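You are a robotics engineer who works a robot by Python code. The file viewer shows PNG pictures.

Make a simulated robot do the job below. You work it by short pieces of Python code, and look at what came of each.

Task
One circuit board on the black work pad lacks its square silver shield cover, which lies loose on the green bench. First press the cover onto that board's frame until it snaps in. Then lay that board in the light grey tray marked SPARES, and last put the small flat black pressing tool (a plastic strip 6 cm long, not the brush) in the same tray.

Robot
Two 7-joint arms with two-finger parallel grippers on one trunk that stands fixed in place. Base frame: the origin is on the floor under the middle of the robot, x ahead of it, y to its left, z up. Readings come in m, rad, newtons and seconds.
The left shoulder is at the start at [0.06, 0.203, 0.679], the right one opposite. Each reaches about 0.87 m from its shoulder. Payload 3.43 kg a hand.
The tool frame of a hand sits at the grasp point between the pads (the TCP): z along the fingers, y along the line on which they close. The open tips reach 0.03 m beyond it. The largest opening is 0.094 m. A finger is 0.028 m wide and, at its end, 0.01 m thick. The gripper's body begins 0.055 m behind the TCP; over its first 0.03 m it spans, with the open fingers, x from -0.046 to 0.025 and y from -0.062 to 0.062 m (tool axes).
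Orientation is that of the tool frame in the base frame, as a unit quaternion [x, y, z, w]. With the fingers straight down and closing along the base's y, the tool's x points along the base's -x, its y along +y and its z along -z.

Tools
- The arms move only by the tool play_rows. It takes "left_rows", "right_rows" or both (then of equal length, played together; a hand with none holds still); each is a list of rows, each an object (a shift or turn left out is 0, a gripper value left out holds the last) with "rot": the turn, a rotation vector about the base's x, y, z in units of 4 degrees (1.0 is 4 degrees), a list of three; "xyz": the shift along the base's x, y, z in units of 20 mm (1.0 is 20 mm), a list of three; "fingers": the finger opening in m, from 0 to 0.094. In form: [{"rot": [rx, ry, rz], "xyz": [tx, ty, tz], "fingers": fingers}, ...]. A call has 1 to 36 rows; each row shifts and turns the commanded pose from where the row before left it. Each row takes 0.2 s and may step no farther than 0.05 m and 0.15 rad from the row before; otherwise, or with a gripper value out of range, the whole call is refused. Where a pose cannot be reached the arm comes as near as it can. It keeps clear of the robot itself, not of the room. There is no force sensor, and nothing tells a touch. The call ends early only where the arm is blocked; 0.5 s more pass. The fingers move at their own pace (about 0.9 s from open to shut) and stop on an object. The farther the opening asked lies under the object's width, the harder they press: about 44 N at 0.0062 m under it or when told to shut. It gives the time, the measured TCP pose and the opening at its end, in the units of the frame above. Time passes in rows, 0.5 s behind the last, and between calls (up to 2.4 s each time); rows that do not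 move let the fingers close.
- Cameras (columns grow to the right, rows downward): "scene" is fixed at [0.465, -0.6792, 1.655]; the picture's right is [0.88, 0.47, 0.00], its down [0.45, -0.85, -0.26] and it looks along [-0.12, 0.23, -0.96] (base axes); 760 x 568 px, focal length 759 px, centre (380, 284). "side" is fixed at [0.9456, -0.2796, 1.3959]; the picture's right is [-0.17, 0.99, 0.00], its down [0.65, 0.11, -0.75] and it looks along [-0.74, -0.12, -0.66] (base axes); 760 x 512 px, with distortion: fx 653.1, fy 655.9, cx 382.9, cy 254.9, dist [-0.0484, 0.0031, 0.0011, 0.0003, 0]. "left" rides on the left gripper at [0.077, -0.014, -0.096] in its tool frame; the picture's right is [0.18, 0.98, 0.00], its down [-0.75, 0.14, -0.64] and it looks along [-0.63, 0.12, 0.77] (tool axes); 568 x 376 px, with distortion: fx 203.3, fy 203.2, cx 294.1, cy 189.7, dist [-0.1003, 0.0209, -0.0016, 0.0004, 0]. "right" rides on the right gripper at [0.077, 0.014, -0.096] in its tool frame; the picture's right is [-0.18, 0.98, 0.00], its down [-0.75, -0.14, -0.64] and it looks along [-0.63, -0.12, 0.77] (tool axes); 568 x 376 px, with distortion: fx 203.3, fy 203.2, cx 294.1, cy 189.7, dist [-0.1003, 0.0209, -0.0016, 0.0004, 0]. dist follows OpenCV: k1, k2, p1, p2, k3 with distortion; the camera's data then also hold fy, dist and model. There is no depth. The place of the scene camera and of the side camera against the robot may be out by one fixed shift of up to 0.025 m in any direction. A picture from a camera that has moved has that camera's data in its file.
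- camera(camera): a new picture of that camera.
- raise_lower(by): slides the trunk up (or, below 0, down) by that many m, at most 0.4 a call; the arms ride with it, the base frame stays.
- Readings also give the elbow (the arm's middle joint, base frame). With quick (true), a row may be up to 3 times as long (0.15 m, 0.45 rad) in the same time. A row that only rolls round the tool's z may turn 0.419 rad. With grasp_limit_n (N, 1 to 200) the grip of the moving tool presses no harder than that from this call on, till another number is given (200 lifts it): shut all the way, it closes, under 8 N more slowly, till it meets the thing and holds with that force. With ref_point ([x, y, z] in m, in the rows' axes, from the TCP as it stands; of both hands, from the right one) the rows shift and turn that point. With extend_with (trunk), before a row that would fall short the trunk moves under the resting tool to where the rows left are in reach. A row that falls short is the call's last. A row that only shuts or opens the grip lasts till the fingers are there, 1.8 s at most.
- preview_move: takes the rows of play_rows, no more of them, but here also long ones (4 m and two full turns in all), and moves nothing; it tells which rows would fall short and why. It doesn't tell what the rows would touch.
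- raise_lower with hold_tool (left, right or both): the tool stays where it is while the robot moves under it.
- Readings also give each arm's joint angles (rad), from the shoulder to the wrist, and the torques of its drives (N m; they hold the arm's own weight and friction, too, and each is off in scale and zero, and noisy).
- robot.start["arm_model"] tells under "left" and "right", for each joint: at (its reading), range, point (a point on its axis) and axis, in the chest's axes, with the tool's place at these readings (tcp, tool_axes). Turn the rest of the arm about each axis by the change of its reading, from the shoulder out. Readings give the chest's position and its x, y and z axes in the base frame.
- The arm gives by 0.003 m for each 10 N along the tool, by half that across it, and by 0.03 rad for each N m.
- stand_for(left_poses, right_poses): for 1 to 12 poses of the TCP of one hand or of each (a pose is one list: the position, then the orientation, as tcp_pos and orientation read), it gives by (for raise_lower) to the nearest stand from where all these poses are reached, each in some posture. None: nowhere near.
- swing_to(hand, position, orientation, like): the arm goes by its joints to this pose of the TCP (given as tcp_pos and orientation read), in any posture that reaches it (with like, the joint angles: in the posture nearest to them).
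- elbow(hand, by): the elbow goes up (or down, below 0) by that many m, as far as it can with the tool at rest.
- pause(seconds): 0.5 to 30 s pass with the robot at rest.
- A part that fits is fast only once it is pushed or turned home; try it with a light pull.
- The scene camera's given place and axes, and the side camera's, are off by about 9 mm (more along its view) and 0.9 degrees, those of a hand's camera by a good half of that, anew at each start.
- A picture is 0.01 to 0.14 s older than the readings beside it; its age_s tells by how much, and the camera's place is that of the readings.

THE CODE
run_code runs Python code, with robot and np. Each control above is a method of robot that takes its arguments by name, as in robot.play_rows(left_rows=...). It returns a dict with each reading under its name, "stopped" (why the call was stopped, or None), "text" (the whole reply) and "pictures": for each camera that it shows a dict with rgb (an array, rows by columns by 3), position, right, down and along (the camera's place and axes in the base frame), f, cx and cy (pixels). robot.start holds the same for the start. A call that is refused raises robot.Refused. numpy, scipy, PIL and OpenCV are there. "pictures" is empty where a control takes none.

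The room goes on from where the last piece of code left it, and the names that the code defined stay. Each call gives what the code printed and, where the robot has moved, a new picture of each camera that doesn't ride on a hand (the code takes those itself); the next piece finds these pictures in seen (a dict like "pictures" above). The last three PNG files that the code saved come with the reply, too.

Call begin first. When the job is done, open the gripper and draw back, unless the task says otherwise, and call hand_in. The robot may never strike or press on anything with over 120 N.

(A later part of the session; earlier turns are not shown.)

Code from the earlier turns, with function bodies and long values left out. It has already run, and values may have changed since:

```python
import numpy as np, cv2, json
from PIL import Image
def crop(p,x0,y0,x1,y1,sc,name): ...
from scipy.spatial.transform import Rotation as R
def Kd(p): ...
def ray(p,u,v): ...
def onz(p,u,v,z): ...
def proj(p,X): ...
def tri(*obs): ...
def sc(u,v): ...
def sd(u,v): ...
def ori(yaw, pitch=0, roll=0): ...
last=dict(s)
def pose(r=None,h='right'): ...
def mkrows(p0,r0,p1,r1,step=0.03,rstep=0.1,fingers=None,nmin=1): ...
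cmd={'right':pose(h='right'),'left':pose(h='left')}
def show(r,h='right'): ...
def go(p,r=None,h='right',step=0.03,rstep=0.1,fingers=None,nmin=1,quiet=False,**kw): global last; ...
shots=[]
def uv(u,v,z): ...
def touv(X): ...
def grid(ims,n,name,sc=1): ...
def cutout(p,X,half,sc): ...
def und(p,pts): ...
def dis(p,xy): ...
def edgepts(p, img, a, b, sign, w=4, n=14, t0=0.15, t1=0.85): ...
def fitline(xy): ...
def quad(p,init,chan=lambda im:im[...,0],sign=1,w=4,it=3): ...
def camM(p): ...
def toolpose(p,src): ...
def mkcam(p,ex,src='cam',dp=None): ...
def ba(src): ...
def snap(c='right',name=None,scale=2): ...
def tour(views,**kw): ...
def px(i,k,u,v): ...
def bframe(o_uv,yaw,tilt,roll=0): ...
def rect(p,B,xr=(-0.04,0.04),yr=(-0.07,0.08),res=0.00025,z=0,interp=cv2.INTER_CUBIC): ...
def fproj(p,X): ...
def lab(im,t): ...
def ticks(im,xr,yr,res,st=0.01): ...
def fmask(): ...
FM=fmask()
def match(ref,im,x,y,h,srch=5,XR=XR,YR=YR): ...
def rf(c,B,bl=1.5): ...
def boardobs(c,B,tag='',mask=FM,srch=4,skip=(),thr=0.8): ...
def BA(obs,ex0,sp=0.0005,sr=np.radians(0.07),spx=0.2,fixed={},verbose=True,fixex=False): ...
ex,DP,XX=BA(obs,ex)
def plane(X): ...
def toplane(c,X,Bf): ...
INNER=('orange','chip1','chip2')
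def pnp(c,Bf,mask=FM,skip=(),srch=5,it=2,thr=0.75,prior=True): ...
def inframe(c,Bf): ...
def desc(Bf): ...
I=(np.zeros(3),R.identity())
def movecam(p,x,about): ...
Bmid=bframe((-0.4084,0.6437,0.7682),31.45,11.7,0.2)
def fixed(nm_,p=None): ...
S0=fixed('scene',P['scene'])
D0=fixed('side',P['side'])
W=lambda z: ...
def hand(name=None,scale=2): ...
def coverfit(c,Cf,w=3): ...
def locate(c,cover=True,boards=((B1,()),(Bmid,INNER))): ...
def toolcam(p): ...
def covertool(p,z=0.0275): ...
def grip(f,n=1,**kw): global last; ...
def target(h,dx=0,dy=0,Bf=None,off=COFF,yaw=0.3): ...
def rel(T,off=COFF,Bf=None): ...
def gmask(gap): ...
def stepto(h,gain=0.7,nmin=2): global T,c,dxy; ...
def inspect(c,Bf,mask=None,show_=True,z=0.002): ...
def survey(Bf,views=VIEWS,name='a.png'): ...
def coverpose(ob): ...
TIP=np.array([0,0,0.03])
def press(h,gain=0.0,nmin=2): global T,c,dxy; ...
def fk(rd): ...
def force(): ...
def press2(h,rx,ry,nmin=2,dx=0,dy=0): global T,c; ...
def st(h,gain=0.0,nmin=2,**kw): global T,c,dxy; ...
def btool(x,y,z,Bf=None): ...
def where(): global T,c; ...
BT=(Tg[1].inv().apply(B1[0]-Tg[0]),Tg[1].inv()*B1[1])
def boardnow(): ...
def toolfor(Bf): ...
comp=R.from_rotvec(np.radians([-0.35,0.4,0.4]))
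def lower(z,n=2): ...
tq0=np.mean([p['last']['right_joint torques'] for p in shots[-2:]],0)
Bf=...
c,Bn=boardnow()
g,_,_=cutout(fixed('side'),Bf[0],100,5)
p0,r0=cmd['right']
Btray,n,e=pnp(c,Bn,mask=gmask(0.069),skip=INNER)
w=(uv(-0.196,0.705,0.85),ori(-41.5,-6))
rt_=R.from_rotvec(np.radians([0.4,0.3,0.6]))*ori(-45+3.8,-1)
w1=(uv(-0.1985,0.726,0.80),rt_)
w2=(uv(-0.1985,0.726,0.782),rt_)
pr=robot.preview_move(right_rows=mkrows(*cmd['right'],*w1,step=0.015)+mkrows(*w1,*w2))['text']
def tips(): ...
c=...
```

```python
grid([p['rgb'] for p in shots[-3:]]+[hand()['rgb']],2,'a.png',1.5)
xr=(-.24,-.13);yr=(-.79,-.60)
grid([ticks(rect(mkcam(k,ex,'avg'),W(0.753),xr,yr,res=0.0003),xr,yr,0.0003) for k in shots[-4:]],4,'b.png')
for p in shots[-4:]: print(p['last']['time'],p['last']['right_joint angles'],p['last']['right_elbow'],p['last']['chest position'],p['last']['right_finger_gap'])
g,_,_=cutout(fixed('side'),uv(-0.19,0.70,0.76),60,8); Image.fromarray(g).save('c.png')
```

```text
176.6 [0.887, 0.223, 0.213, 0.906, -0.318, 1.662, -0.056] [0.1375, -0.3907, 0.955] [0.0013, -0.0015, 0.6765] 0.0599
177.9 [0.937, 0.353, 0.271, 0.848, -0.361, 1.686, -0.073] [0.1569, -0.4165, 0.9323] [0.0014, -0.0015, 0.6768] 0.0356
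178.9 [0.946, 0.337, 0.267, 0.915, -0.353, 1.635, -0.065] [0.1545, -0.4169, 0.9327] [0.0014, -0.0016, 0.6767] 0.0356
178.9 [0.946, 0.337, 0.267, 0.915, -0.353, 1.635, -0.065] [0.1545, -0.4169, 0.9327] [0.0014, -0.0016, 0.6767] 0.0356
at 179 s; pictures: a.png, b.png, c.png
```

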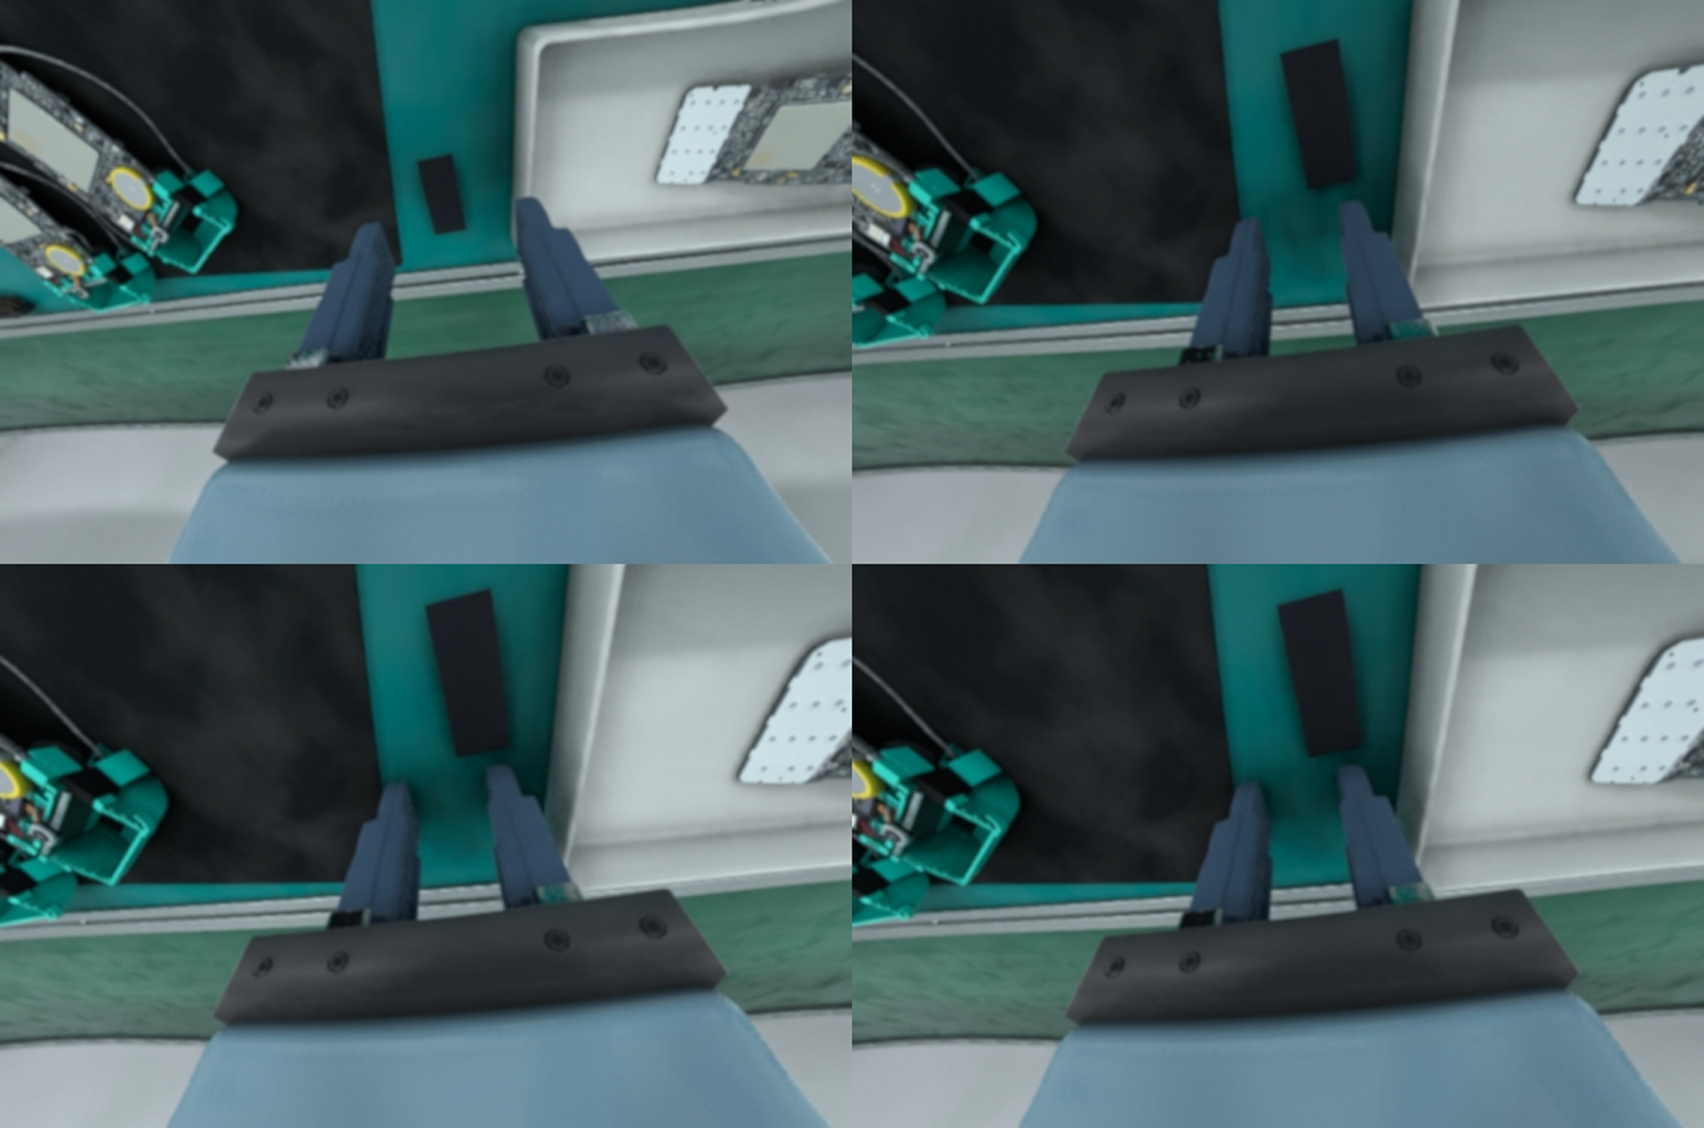

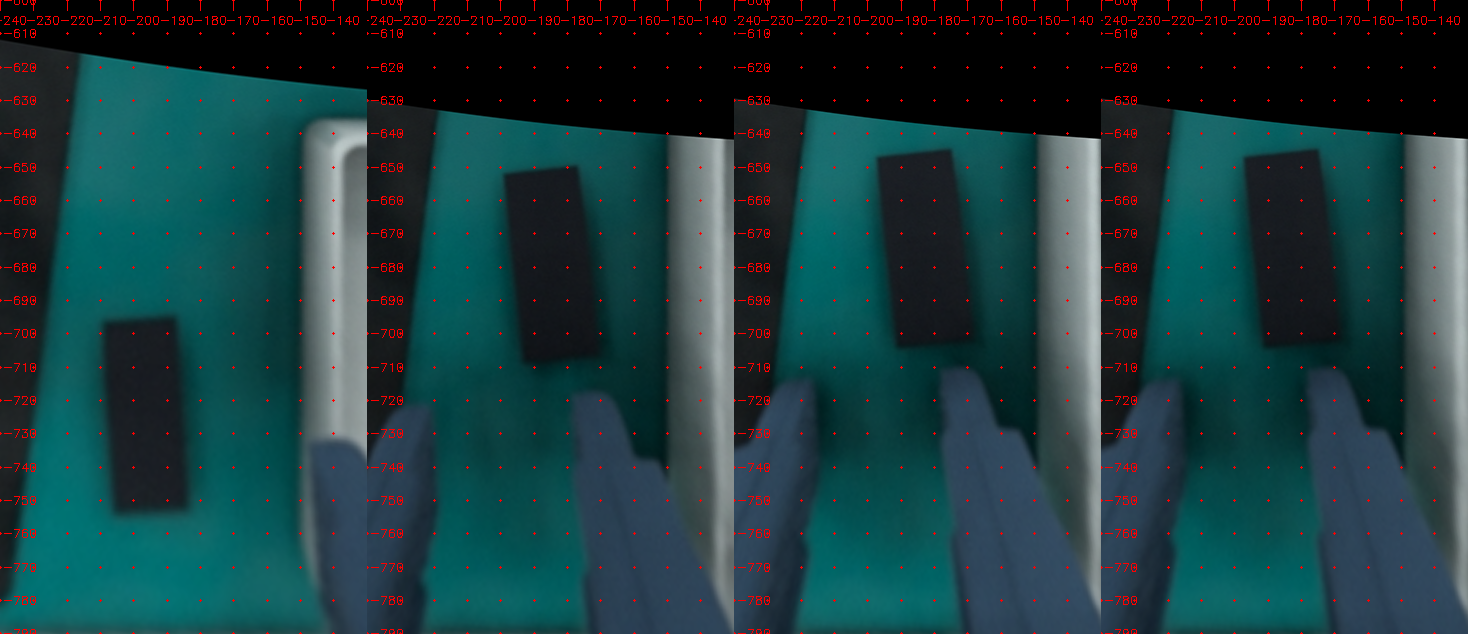

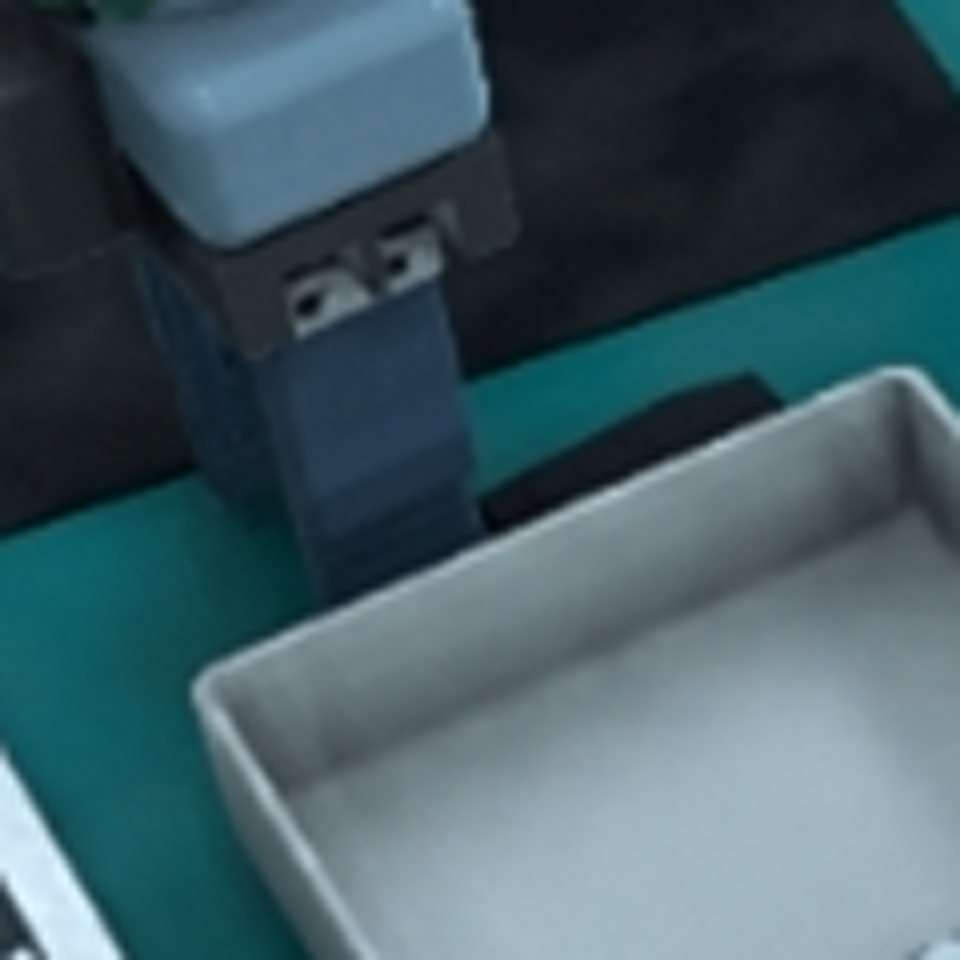

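```python
ct=toolcam(shots[-1])
for n_,(a,b) in dict(tip_in=(630,338),tip_out=(722,332),step_in=(765,447),step_out=(820,450),up_out=(955,790)).items():
    o,r=ray(ct,220+(a+.5)/6-.5,80+(b+.5)/6-.5); X=o+r*(0.014-o[0])/r[0]; print(n_,(X*1000).round(1))
p0,r0=cmd['right']; go(p0+[0,0,0.035],nmin=3)
rt_=R.from_rotvec(np.radians([0.45,0.45,0.4]))*ori(-45+6.3,0)
go(uv(-0.187,0.677,0.822),rt_,nmin=4)
robot.pause(seconds=1.0)
X,c=tips()
def strip(c,ctr,yaw,z=0.753):
    Q=uv(*ctr,z)+R.from_euler('z',45+yaw,degrees=True).apply(np.array([[-11,29,0],[11,29,0],[11,-29,0],[-11,-29,0]])/1000)
    q=quad(c,fproj(c,Q),chan=lambda im:im[...,1],sign=-1,w=5); X=touv(np.array([onz(c,*a,z) for a in q])); d=(X[2]+X[3]-X[0]-X[1])/2
    print('strip',(X[:,:2]*1000).round(1).tolist(),(X.mean(0)*1000).round(1),np.degrees(np.arctan2(d[0],d[1])).round(1)); return X.mean(0),np.degrees(np.arctan2(d[0],d[1]))
SC,SY=strip(c,(-0.183,0.675),6.3)
Image.fromarray(cv2.resize(c['rgb'],None,fx=2.5,fy=2.5,interpolation=cv2.INTER_CUBIC)).save('a.png')
xr=(-.24,-.12);yr=(-.76,-.60)
grid([ticks(rect(c,W(z),xr,yr,res=0.0002),xr,yr,0.0002) for z in (0.753,0.785)],2,'b.png')
```

```text
tip_in [14.  18.7 27.6]
tip_out [14.  28.4 25.6]
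step_in [14.  28.1  1.6]
step_out [14.  32.8 -0.3]
up_out [ 14.   31.8 -42.6]
t 179.9 pos [ 0.3713 -0.6493  0.8217] err_mm [-2.3  3.  -0.3] rerr [-0.57 -0.46 -0.26] gap 0.0356 stop None tq [-2.84, -17.52, 2.06, -6.09, -0.08, 0.13, 0.1]
t 181.1 pos [ 0.3447 -0.6087  0.8227] err_mm [-1.8  2.2  0.7] rerr [-0.52 -0.3  -0.24] gap 0.0356 stop None tq [-1.72, -15.84, 2.28, -6.47, 0.08, 0.04, -0.05]
  tips uvz [-185.5  674.4  792.7] [-1.72, -15.84, 2.28, -6.47]
strip [[-197.2, 646.3], [-175.1, 644.0], [-165.5, 701.3], [-191.7, 704.1]] [-182.4  673.9  753. ] 7.5
at 182 s; pictures: scene, side, a.png, b.png
```

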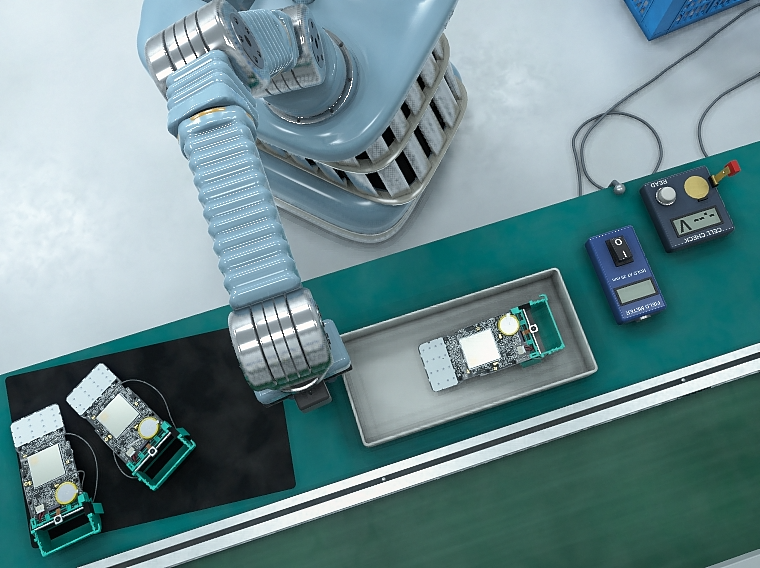

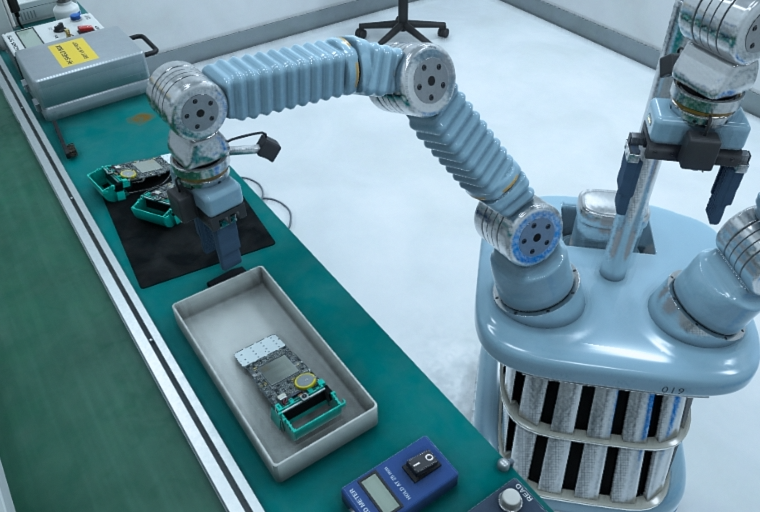

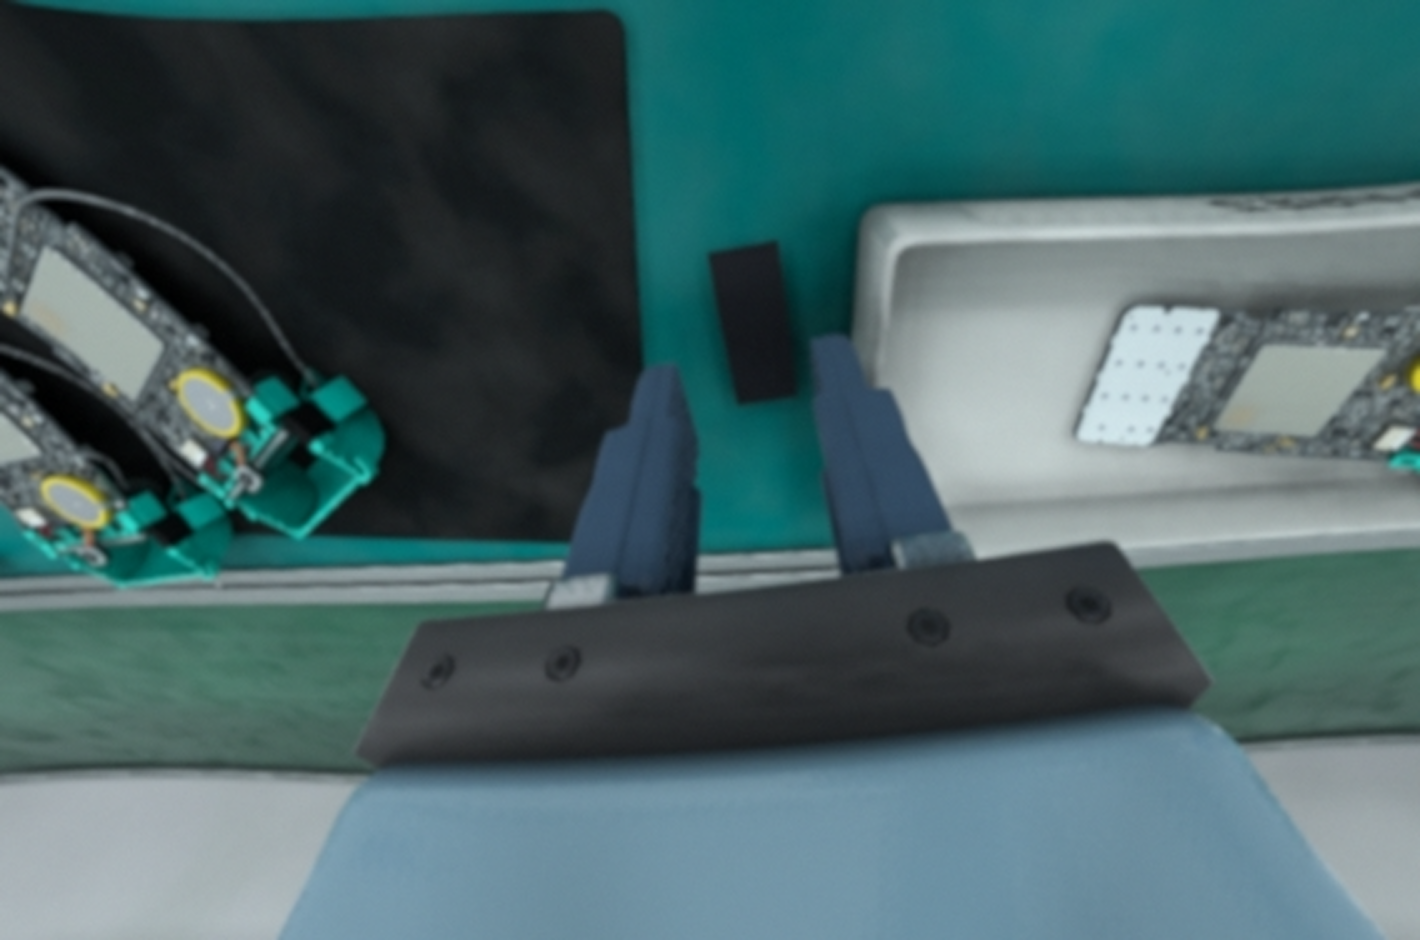

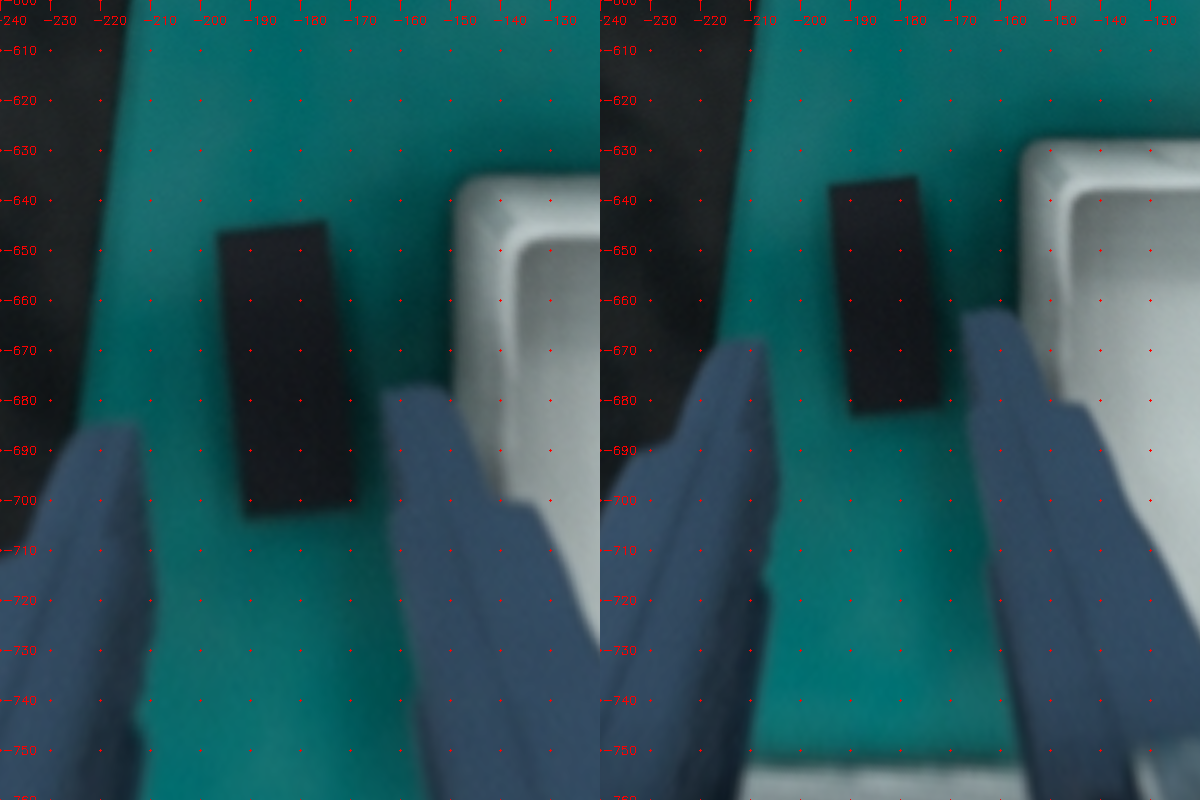

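```python
rt_=R.from_rotvec(np.radians([0.5,0.35,0.3]))*ori(-45+5.7,0)
cu=np.array([-0.1862,0.6755]); want=np.array([-0.1846,0.673])
for z in (0.805,0.792):
    go(uv(*cu,z),rt_,fingers=0.031,nmin=4,quiet=True); X,c=tips(); cu+=0.6*(want-X[:2])
print(last['right_finger_gap'])
xr=(-.24,-.12);yr=(-.74,-.62)
grid([ticks(rect(c,W(z),xr,yr,res=0.0002),xr,yr,0.0002) for z in (0.755,0.785)],2,'b.png')
```

```text
tips uvz [-184.9  673.3  774.3] [-1.78, -16.09, 2.28, -6.47]
  tips uvz [-184.2  673.3  761.9] [-1.8, -16.24, 2.54, -6.32]
0.0314
at 184 s; pictures: scene, side, b.png
```

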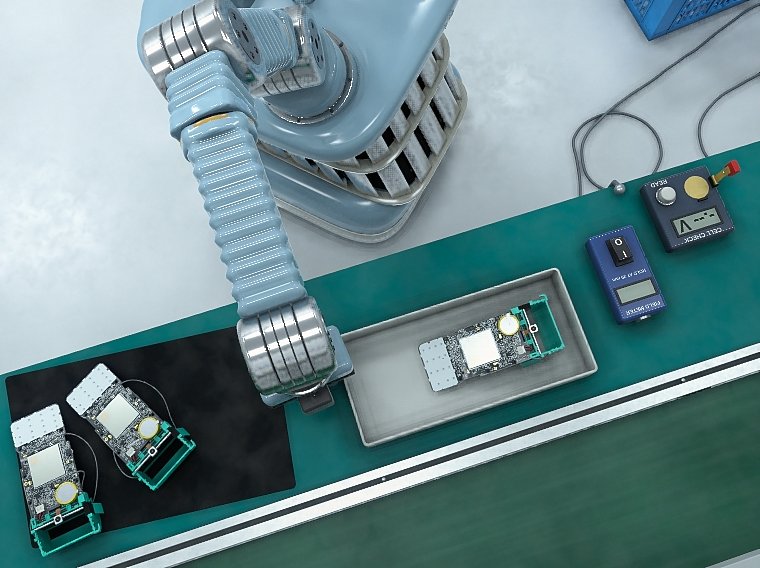

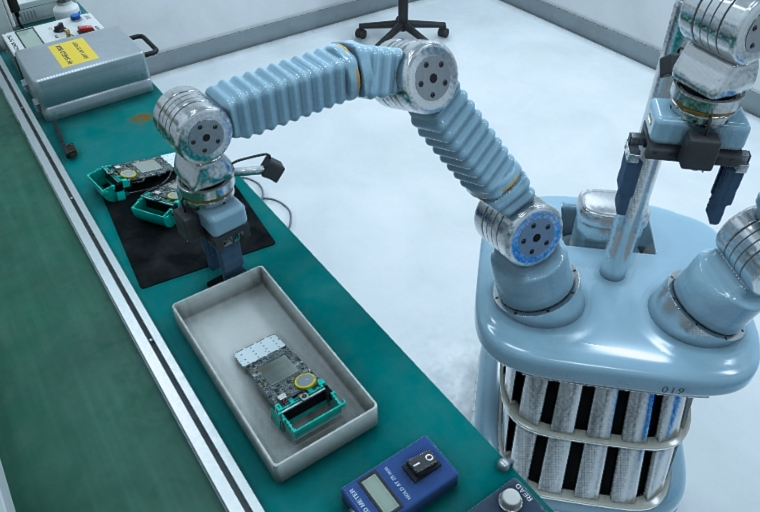

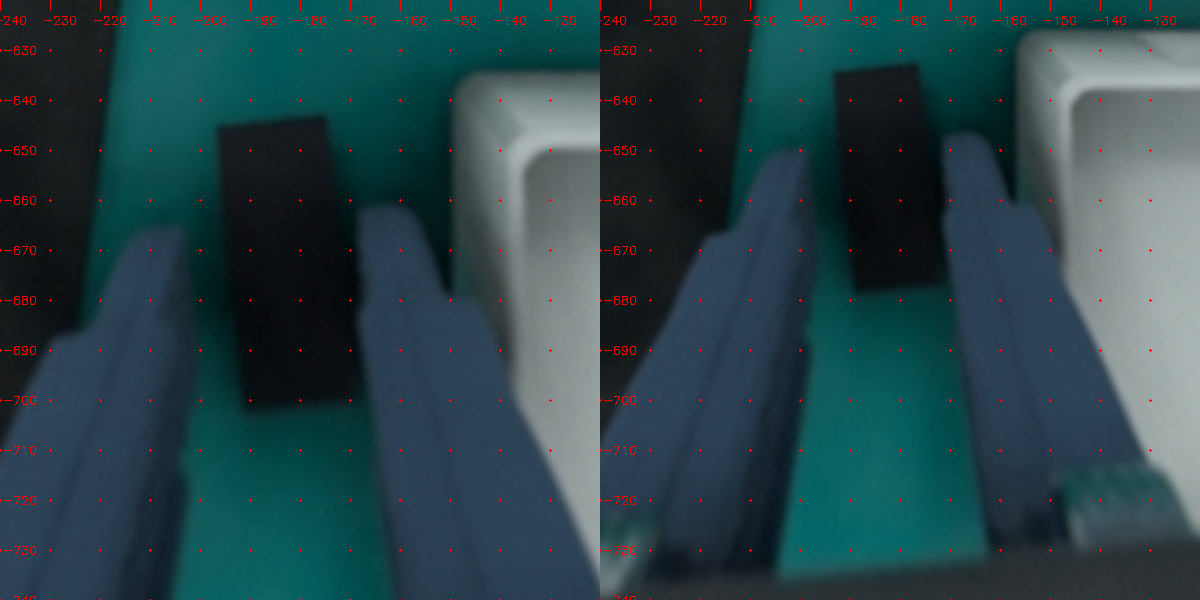

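```python
go(uv(*cu,0.785),nmin=3,quiet=True); X,c=tips()
go(uv(*cu,0.785-(X[2]-0.7508)),nmin=3,quiet=True); X,c=tips(); a0=c['rgb'][60:220,220:380]
grip(0.0,3,grasp_limit_n=15); X,c=tips(); zg=X[2]; a1=c['rgb'][60:220,220:380]
if 0.018<last['right_finger_gap']<0.025:
    go(uv(*cu,0.84),nmin=7); X,c=tips()
grid([a0,a1,c['rgb'][60:220,220:380]],3,'a.png',4)
g,_,_=cutout(fixed('side'),uv(-0.185,0.673,0.80),60,7); Image.fromarray(g).save('b.png')
```

```text
tips uvz [-184.8  672.6  754.3] [-1.66, -15.25, 2.4, -6.59]
  tips uvz [-183.7  671.6  752.1] [-1.74, -15.29, 2.5, -7.05]
t 187.5 pos [ 0.3446 -0.6048  0.7816] err_mm [-1.1  4.3  0.1] rerr [-0.39 -0.03 -0.26] gap 0.0224 stop None tq [-1.87, -15.56, 2.54, -6.7, 0.01, 0.07, 0.01]
  tips uvz [-183.6  672.   752. ] [-1.87, -15.56, 2.54, -6.7]
t 189.4 pos [ 0.3457 -0.6073  0.8396] err_mm [ 0.   1.8 -0.4] rerr [-0.32 -0.17 -0.26] gap 0.0224 stop None tq [-1.56, -15.96, 2.3, -6.16, 0.03, 0.04, -0.05]
  tips uvz [-184.9  673.2  809.6] [-1.56, -15.96, 2.3, -6.16]
at 189 s; pictures: scene, side, a.png, b.png
```

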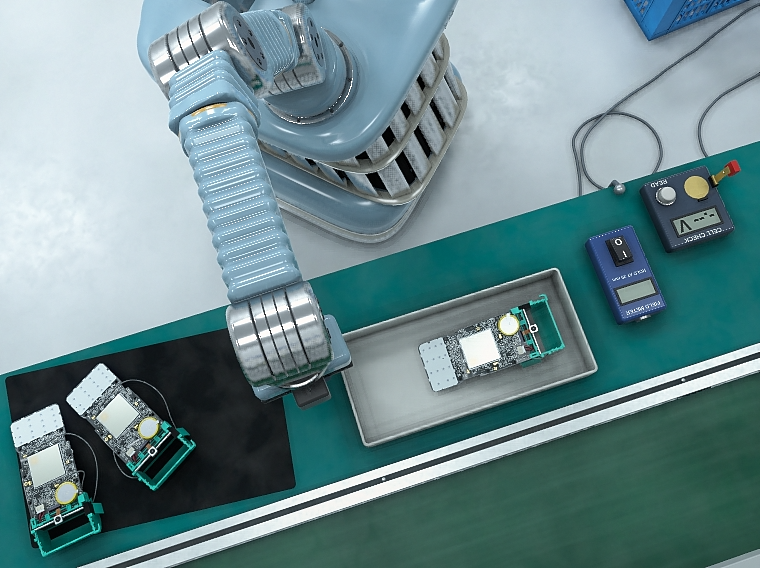

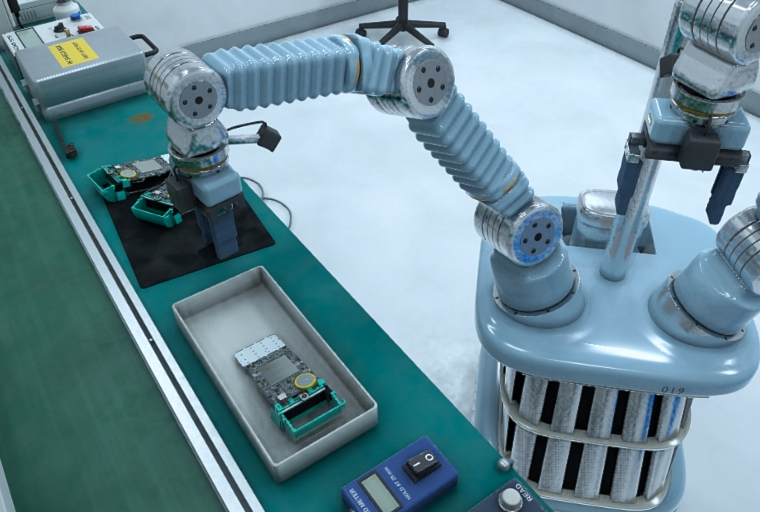

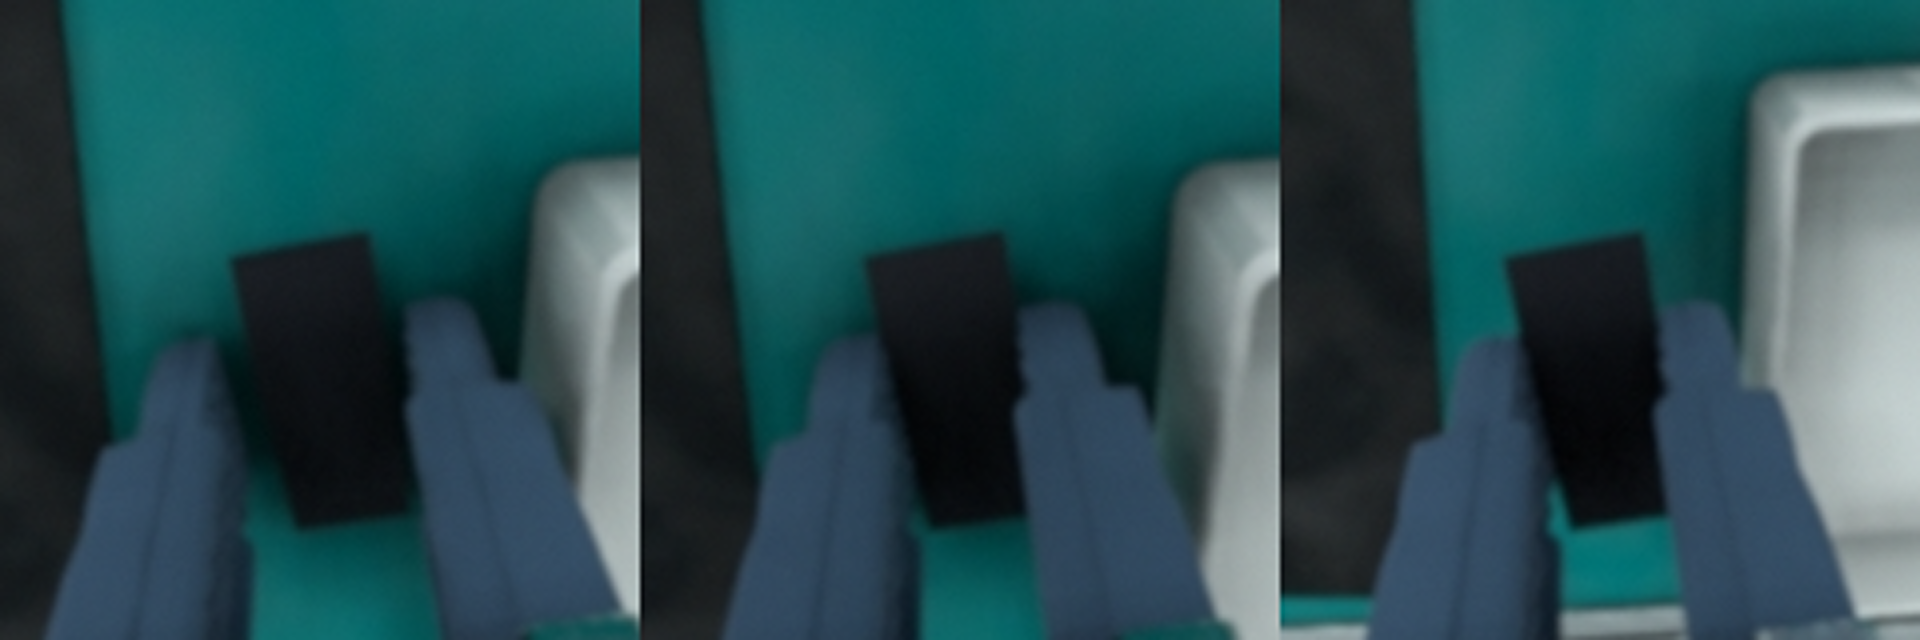

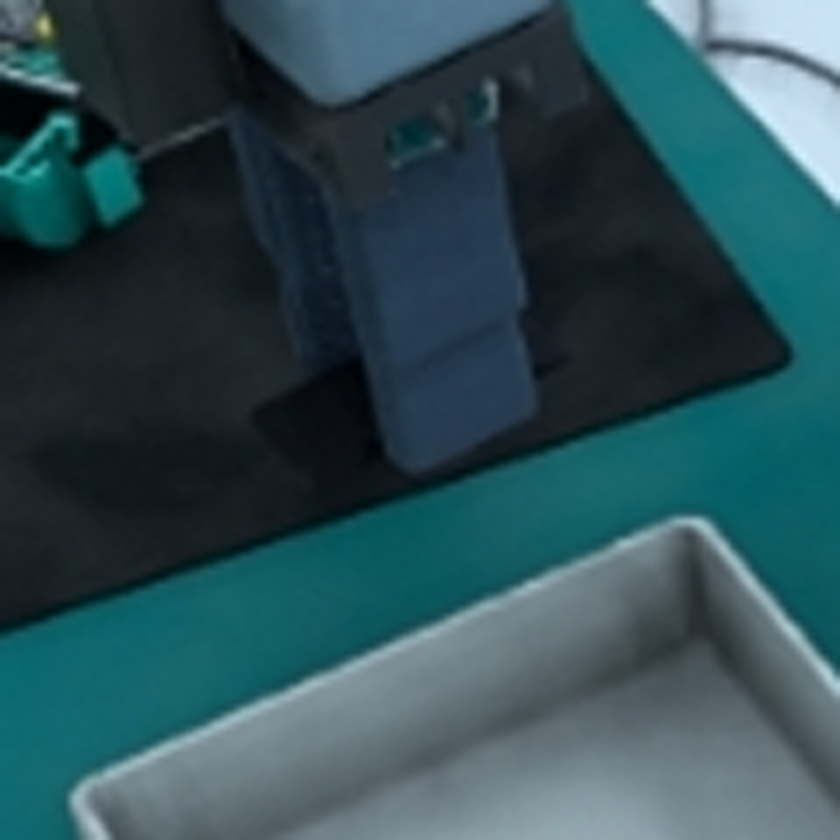

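```python
rt_=R.from_rotvec(np.radians([0.4,0.2,0.3]))*ori(-45,0)
cu=np.array([-0.0995,0.701])
w=(uv(*cu,0.838),rt_)
pr=robot.preview_move(right_rows=mkrows(*cmd['right'],*w)+mkrows(*w,uv(*cu,0.785),rt_))['text']; print(pr)
if 'every row' in pr:
    go(*w,step=0.015); X,c=tips()
    for z in (0.805,0.793,0.790): go(uv(*cu,z),nmin=3,quiet=True); X,c=tips()
    tq0=np.mean([p['last']['right_joint torques'] for p in shots[-3:]],0)
    for z in (0.788,0.7865,0.785,0.7835):
        go(uv(*cu,z),nmin=2,quiet=True); X,c=tips(); F=np.linalg.lstsq(fk(last)[:6],-(np.array(last['right_joint torques'])-tq0)[:6],rcond=None)[0]; print(z,F.round(1))
        if F[2]>2.5: break
    Image.fromarray(cv2.resize(c['rgb'],None,fx=2,fy=2,interpolation=cv2.INTER_CUBIC)).save('a.png')
```

```text
every row is in reach
t 191.2 pos [ 0.4252 -0.5633  0.8376] err_mm [-0.1  2.7 -0.4] rerr [-0.61 -0.11 -0.22] gap 0.0224 stop None tq [-2.63, -16.84, 2.55, -5.77, 0.08, 0.02, -0.02]
  tips uvz [-97.1 698.7 807.9] [-2.63, -16.84, 2.55, -5.77]
  tips uvz [-98.2 698.8 774.2] [-2.81, -16.8, 2.74, -6.26]
  tips uvz [-97.7 698.5 762.7] [-3.17, -16.31, 3.06, -6.16]
  tips uvz [-97.6 699.7 758.8] [-2.61, -16.85, 2.75, -6.29]
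  tips uvz [-97.4 699.5 757.8] [-2.95, -16.03, 2.88, -6.25]
0.788 [-0.8  0.3  0.8]
  tips uvz [-97.5 698.6 756.6] [-2.67, -16.61, 2.58, -6.12]
0.7865 [0.3 0.2 0.3]
  tips uvz [-96.7 698.2 755.1] [-2.85, -15.24, 2.89, -5.84]
0.785 [-1.   0.1  2.3]
  tips uvz [-96.9 698.4 755.2] [-1.67, -13.76, 1.88, -5.61]
0.7835 [-1.4  2.8  5.1]
at 197 s; pictures: scene, side, a.png
```

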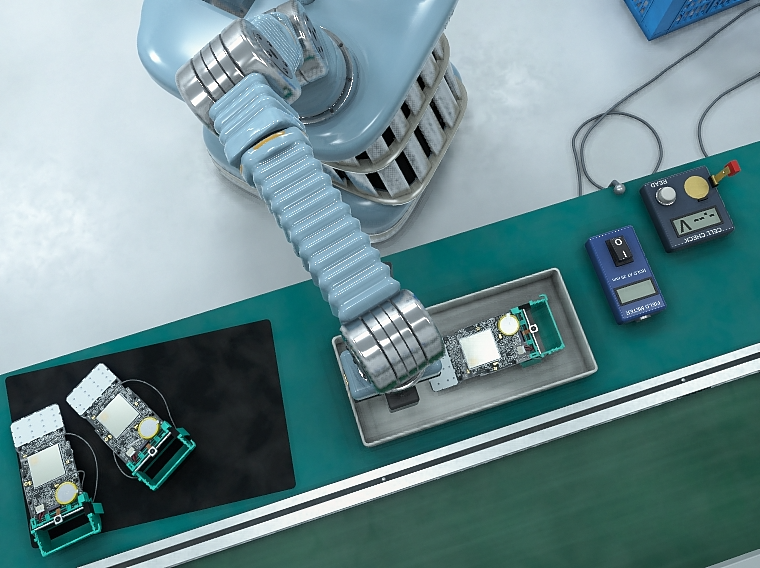

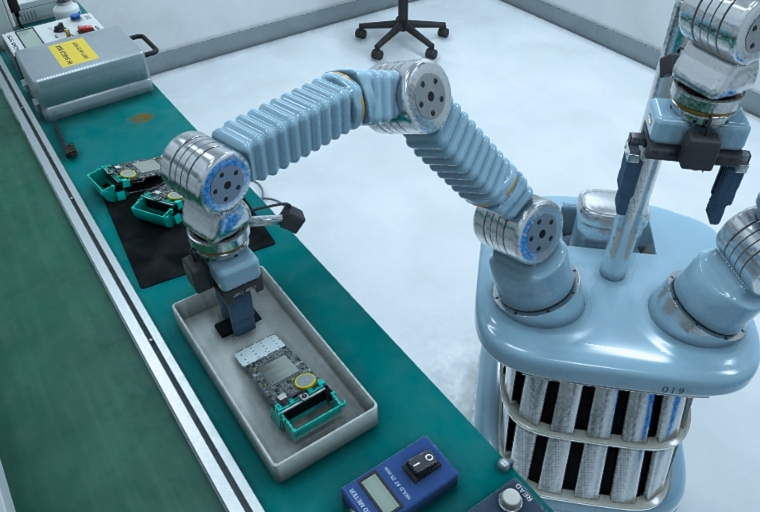

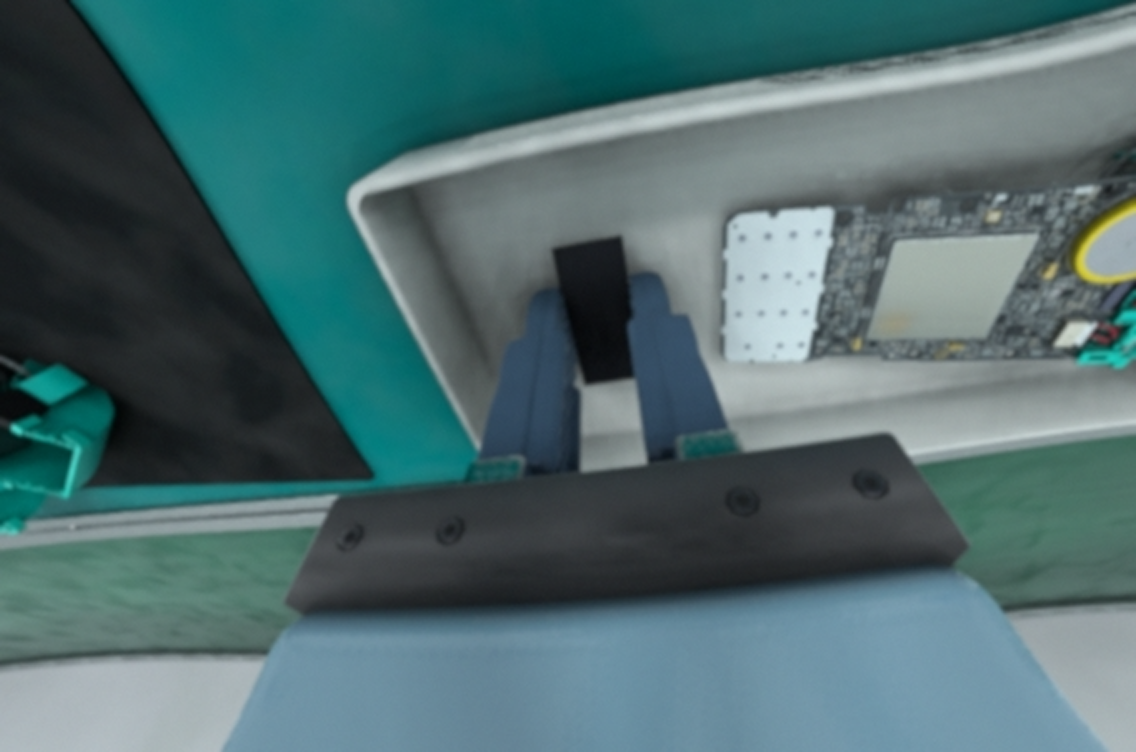

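```python
go(uv(*cu,0.785),nmin=1,quiet=True)
grip(0.034,4)
go(uv(*cu,0.81),nmin=4); go(uv(*cu,0.86),nmin=3)
go(uv(-0.03,0.68,0.86),ori(-45,-3),fingers=0.094); c=hand('a.png',2.5)
Bn,cb,q=inspect(c,Btray,FM)
w=(np.array([0.32,-0.36,0.96]),ori(0))
pr=robot.preview_move(right_rows=mkrows(*cmd['right'],*w))['text']; print(pr)
if 'every row' in pr: go(*w)
robot.pause(seconds=2)
S1=fixed('scene'); D1=fixed('side')
Bs_,cs,qs=inspect(S1,Btray); Bm_,cm_,qm=inspect(S1,Bmid)
xr=(-.04,.04);yr=(-.06,.05)
grid([ticks(rect(k,I,xr,yr,res=0.00016,z=0.002),xr,yr,0.00016) for k in (cb,cs,cm_)],3,'b.png')
Image.fromarray(np.clip(np.abs(S1['rgb'].astype(int)-S0['rgb'])*2,0,255).astype(np.uint8)).save('c.png')
```

```text
t 198.1 pos [ 0.424  -0.562   0.7846] err_mm [-1.3  4.  -0.4] rerr [-0.36 -0.09 -0.22] gap 0.0342 stop None tq [-2.99, -16.19, 2.88, -6.57, 0.04, 0.11, 0.02]
t 199.3 pos [ 0.4255 -0.5619  0.8107] err_mm [0.2 4.1 0.7] rerr [-0.36 -0.09 -0.22] gap 0.0342 stop None tq [-3.13, -16.65, 2.89, -5.89, -0.03, 0.04, 0.03]
t 200.3 pos [ 0.4243 -0.5622  0.8596] err_mm [-1.   3.8 -0.4] rerr [-0.4  -0.2  -0.22] gap 0.0342 stop None tq [-3.09, -16.58, 2.29, -5.47, -0.06, -0.03, 0.04]
t 201.3 pos [ 0.4596 -0.4999  0.8594] err_mm [-0.   2.1 -0.6] rerr [-0.75 -0.04 -0.45] gap 0.094 stop None tq [-3.32, -15.47, 3.36, -6.09, 0.04, 0.07, 0.01]
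right [ 12.07 699.16 769.02  89.71 -11.03   0.26] 17 0.09 corners [[-18.2, 19.2], [18.5, 19.8], [18.2, -20.1], [-18.1, -20.0]] ctr [ 0.09 -0.27] cam [101.  -5. 185.]
every row is in reach
t 203.4 pos [ 0.3223 -0.3545  0.9613] err_mm [2.3 5.5 1.3] rerr [-0.11 -0.57 -0.11] gap 0.094 stop None tq [-0.69, -7.09, 2.29, -5.97, 0.09, 0.16, 0.07]
 [ 12.05 699.09 776.01  89.92 -12.69  -0.71] 17 0.08 corners [[-17.5, 19.7], [19.2, 19.8], [19.4, -20.0], [-18.1, -19.4]] ctr [0.74 0.  ] cam [-107.  -41.  886.]
 [-406.62  645.47  772.75   31.57  -11.93    0.21] 19 0.07 corners [[-18.2, 19.3], [19.3, 19.4], [18.3, -18.3], [-18.2, -18.7]] ctr [0.28 0.43] cam [ 132. -459.  798.]
at 205 s; pictures: scene, side, a.png, b.png, c.png
```

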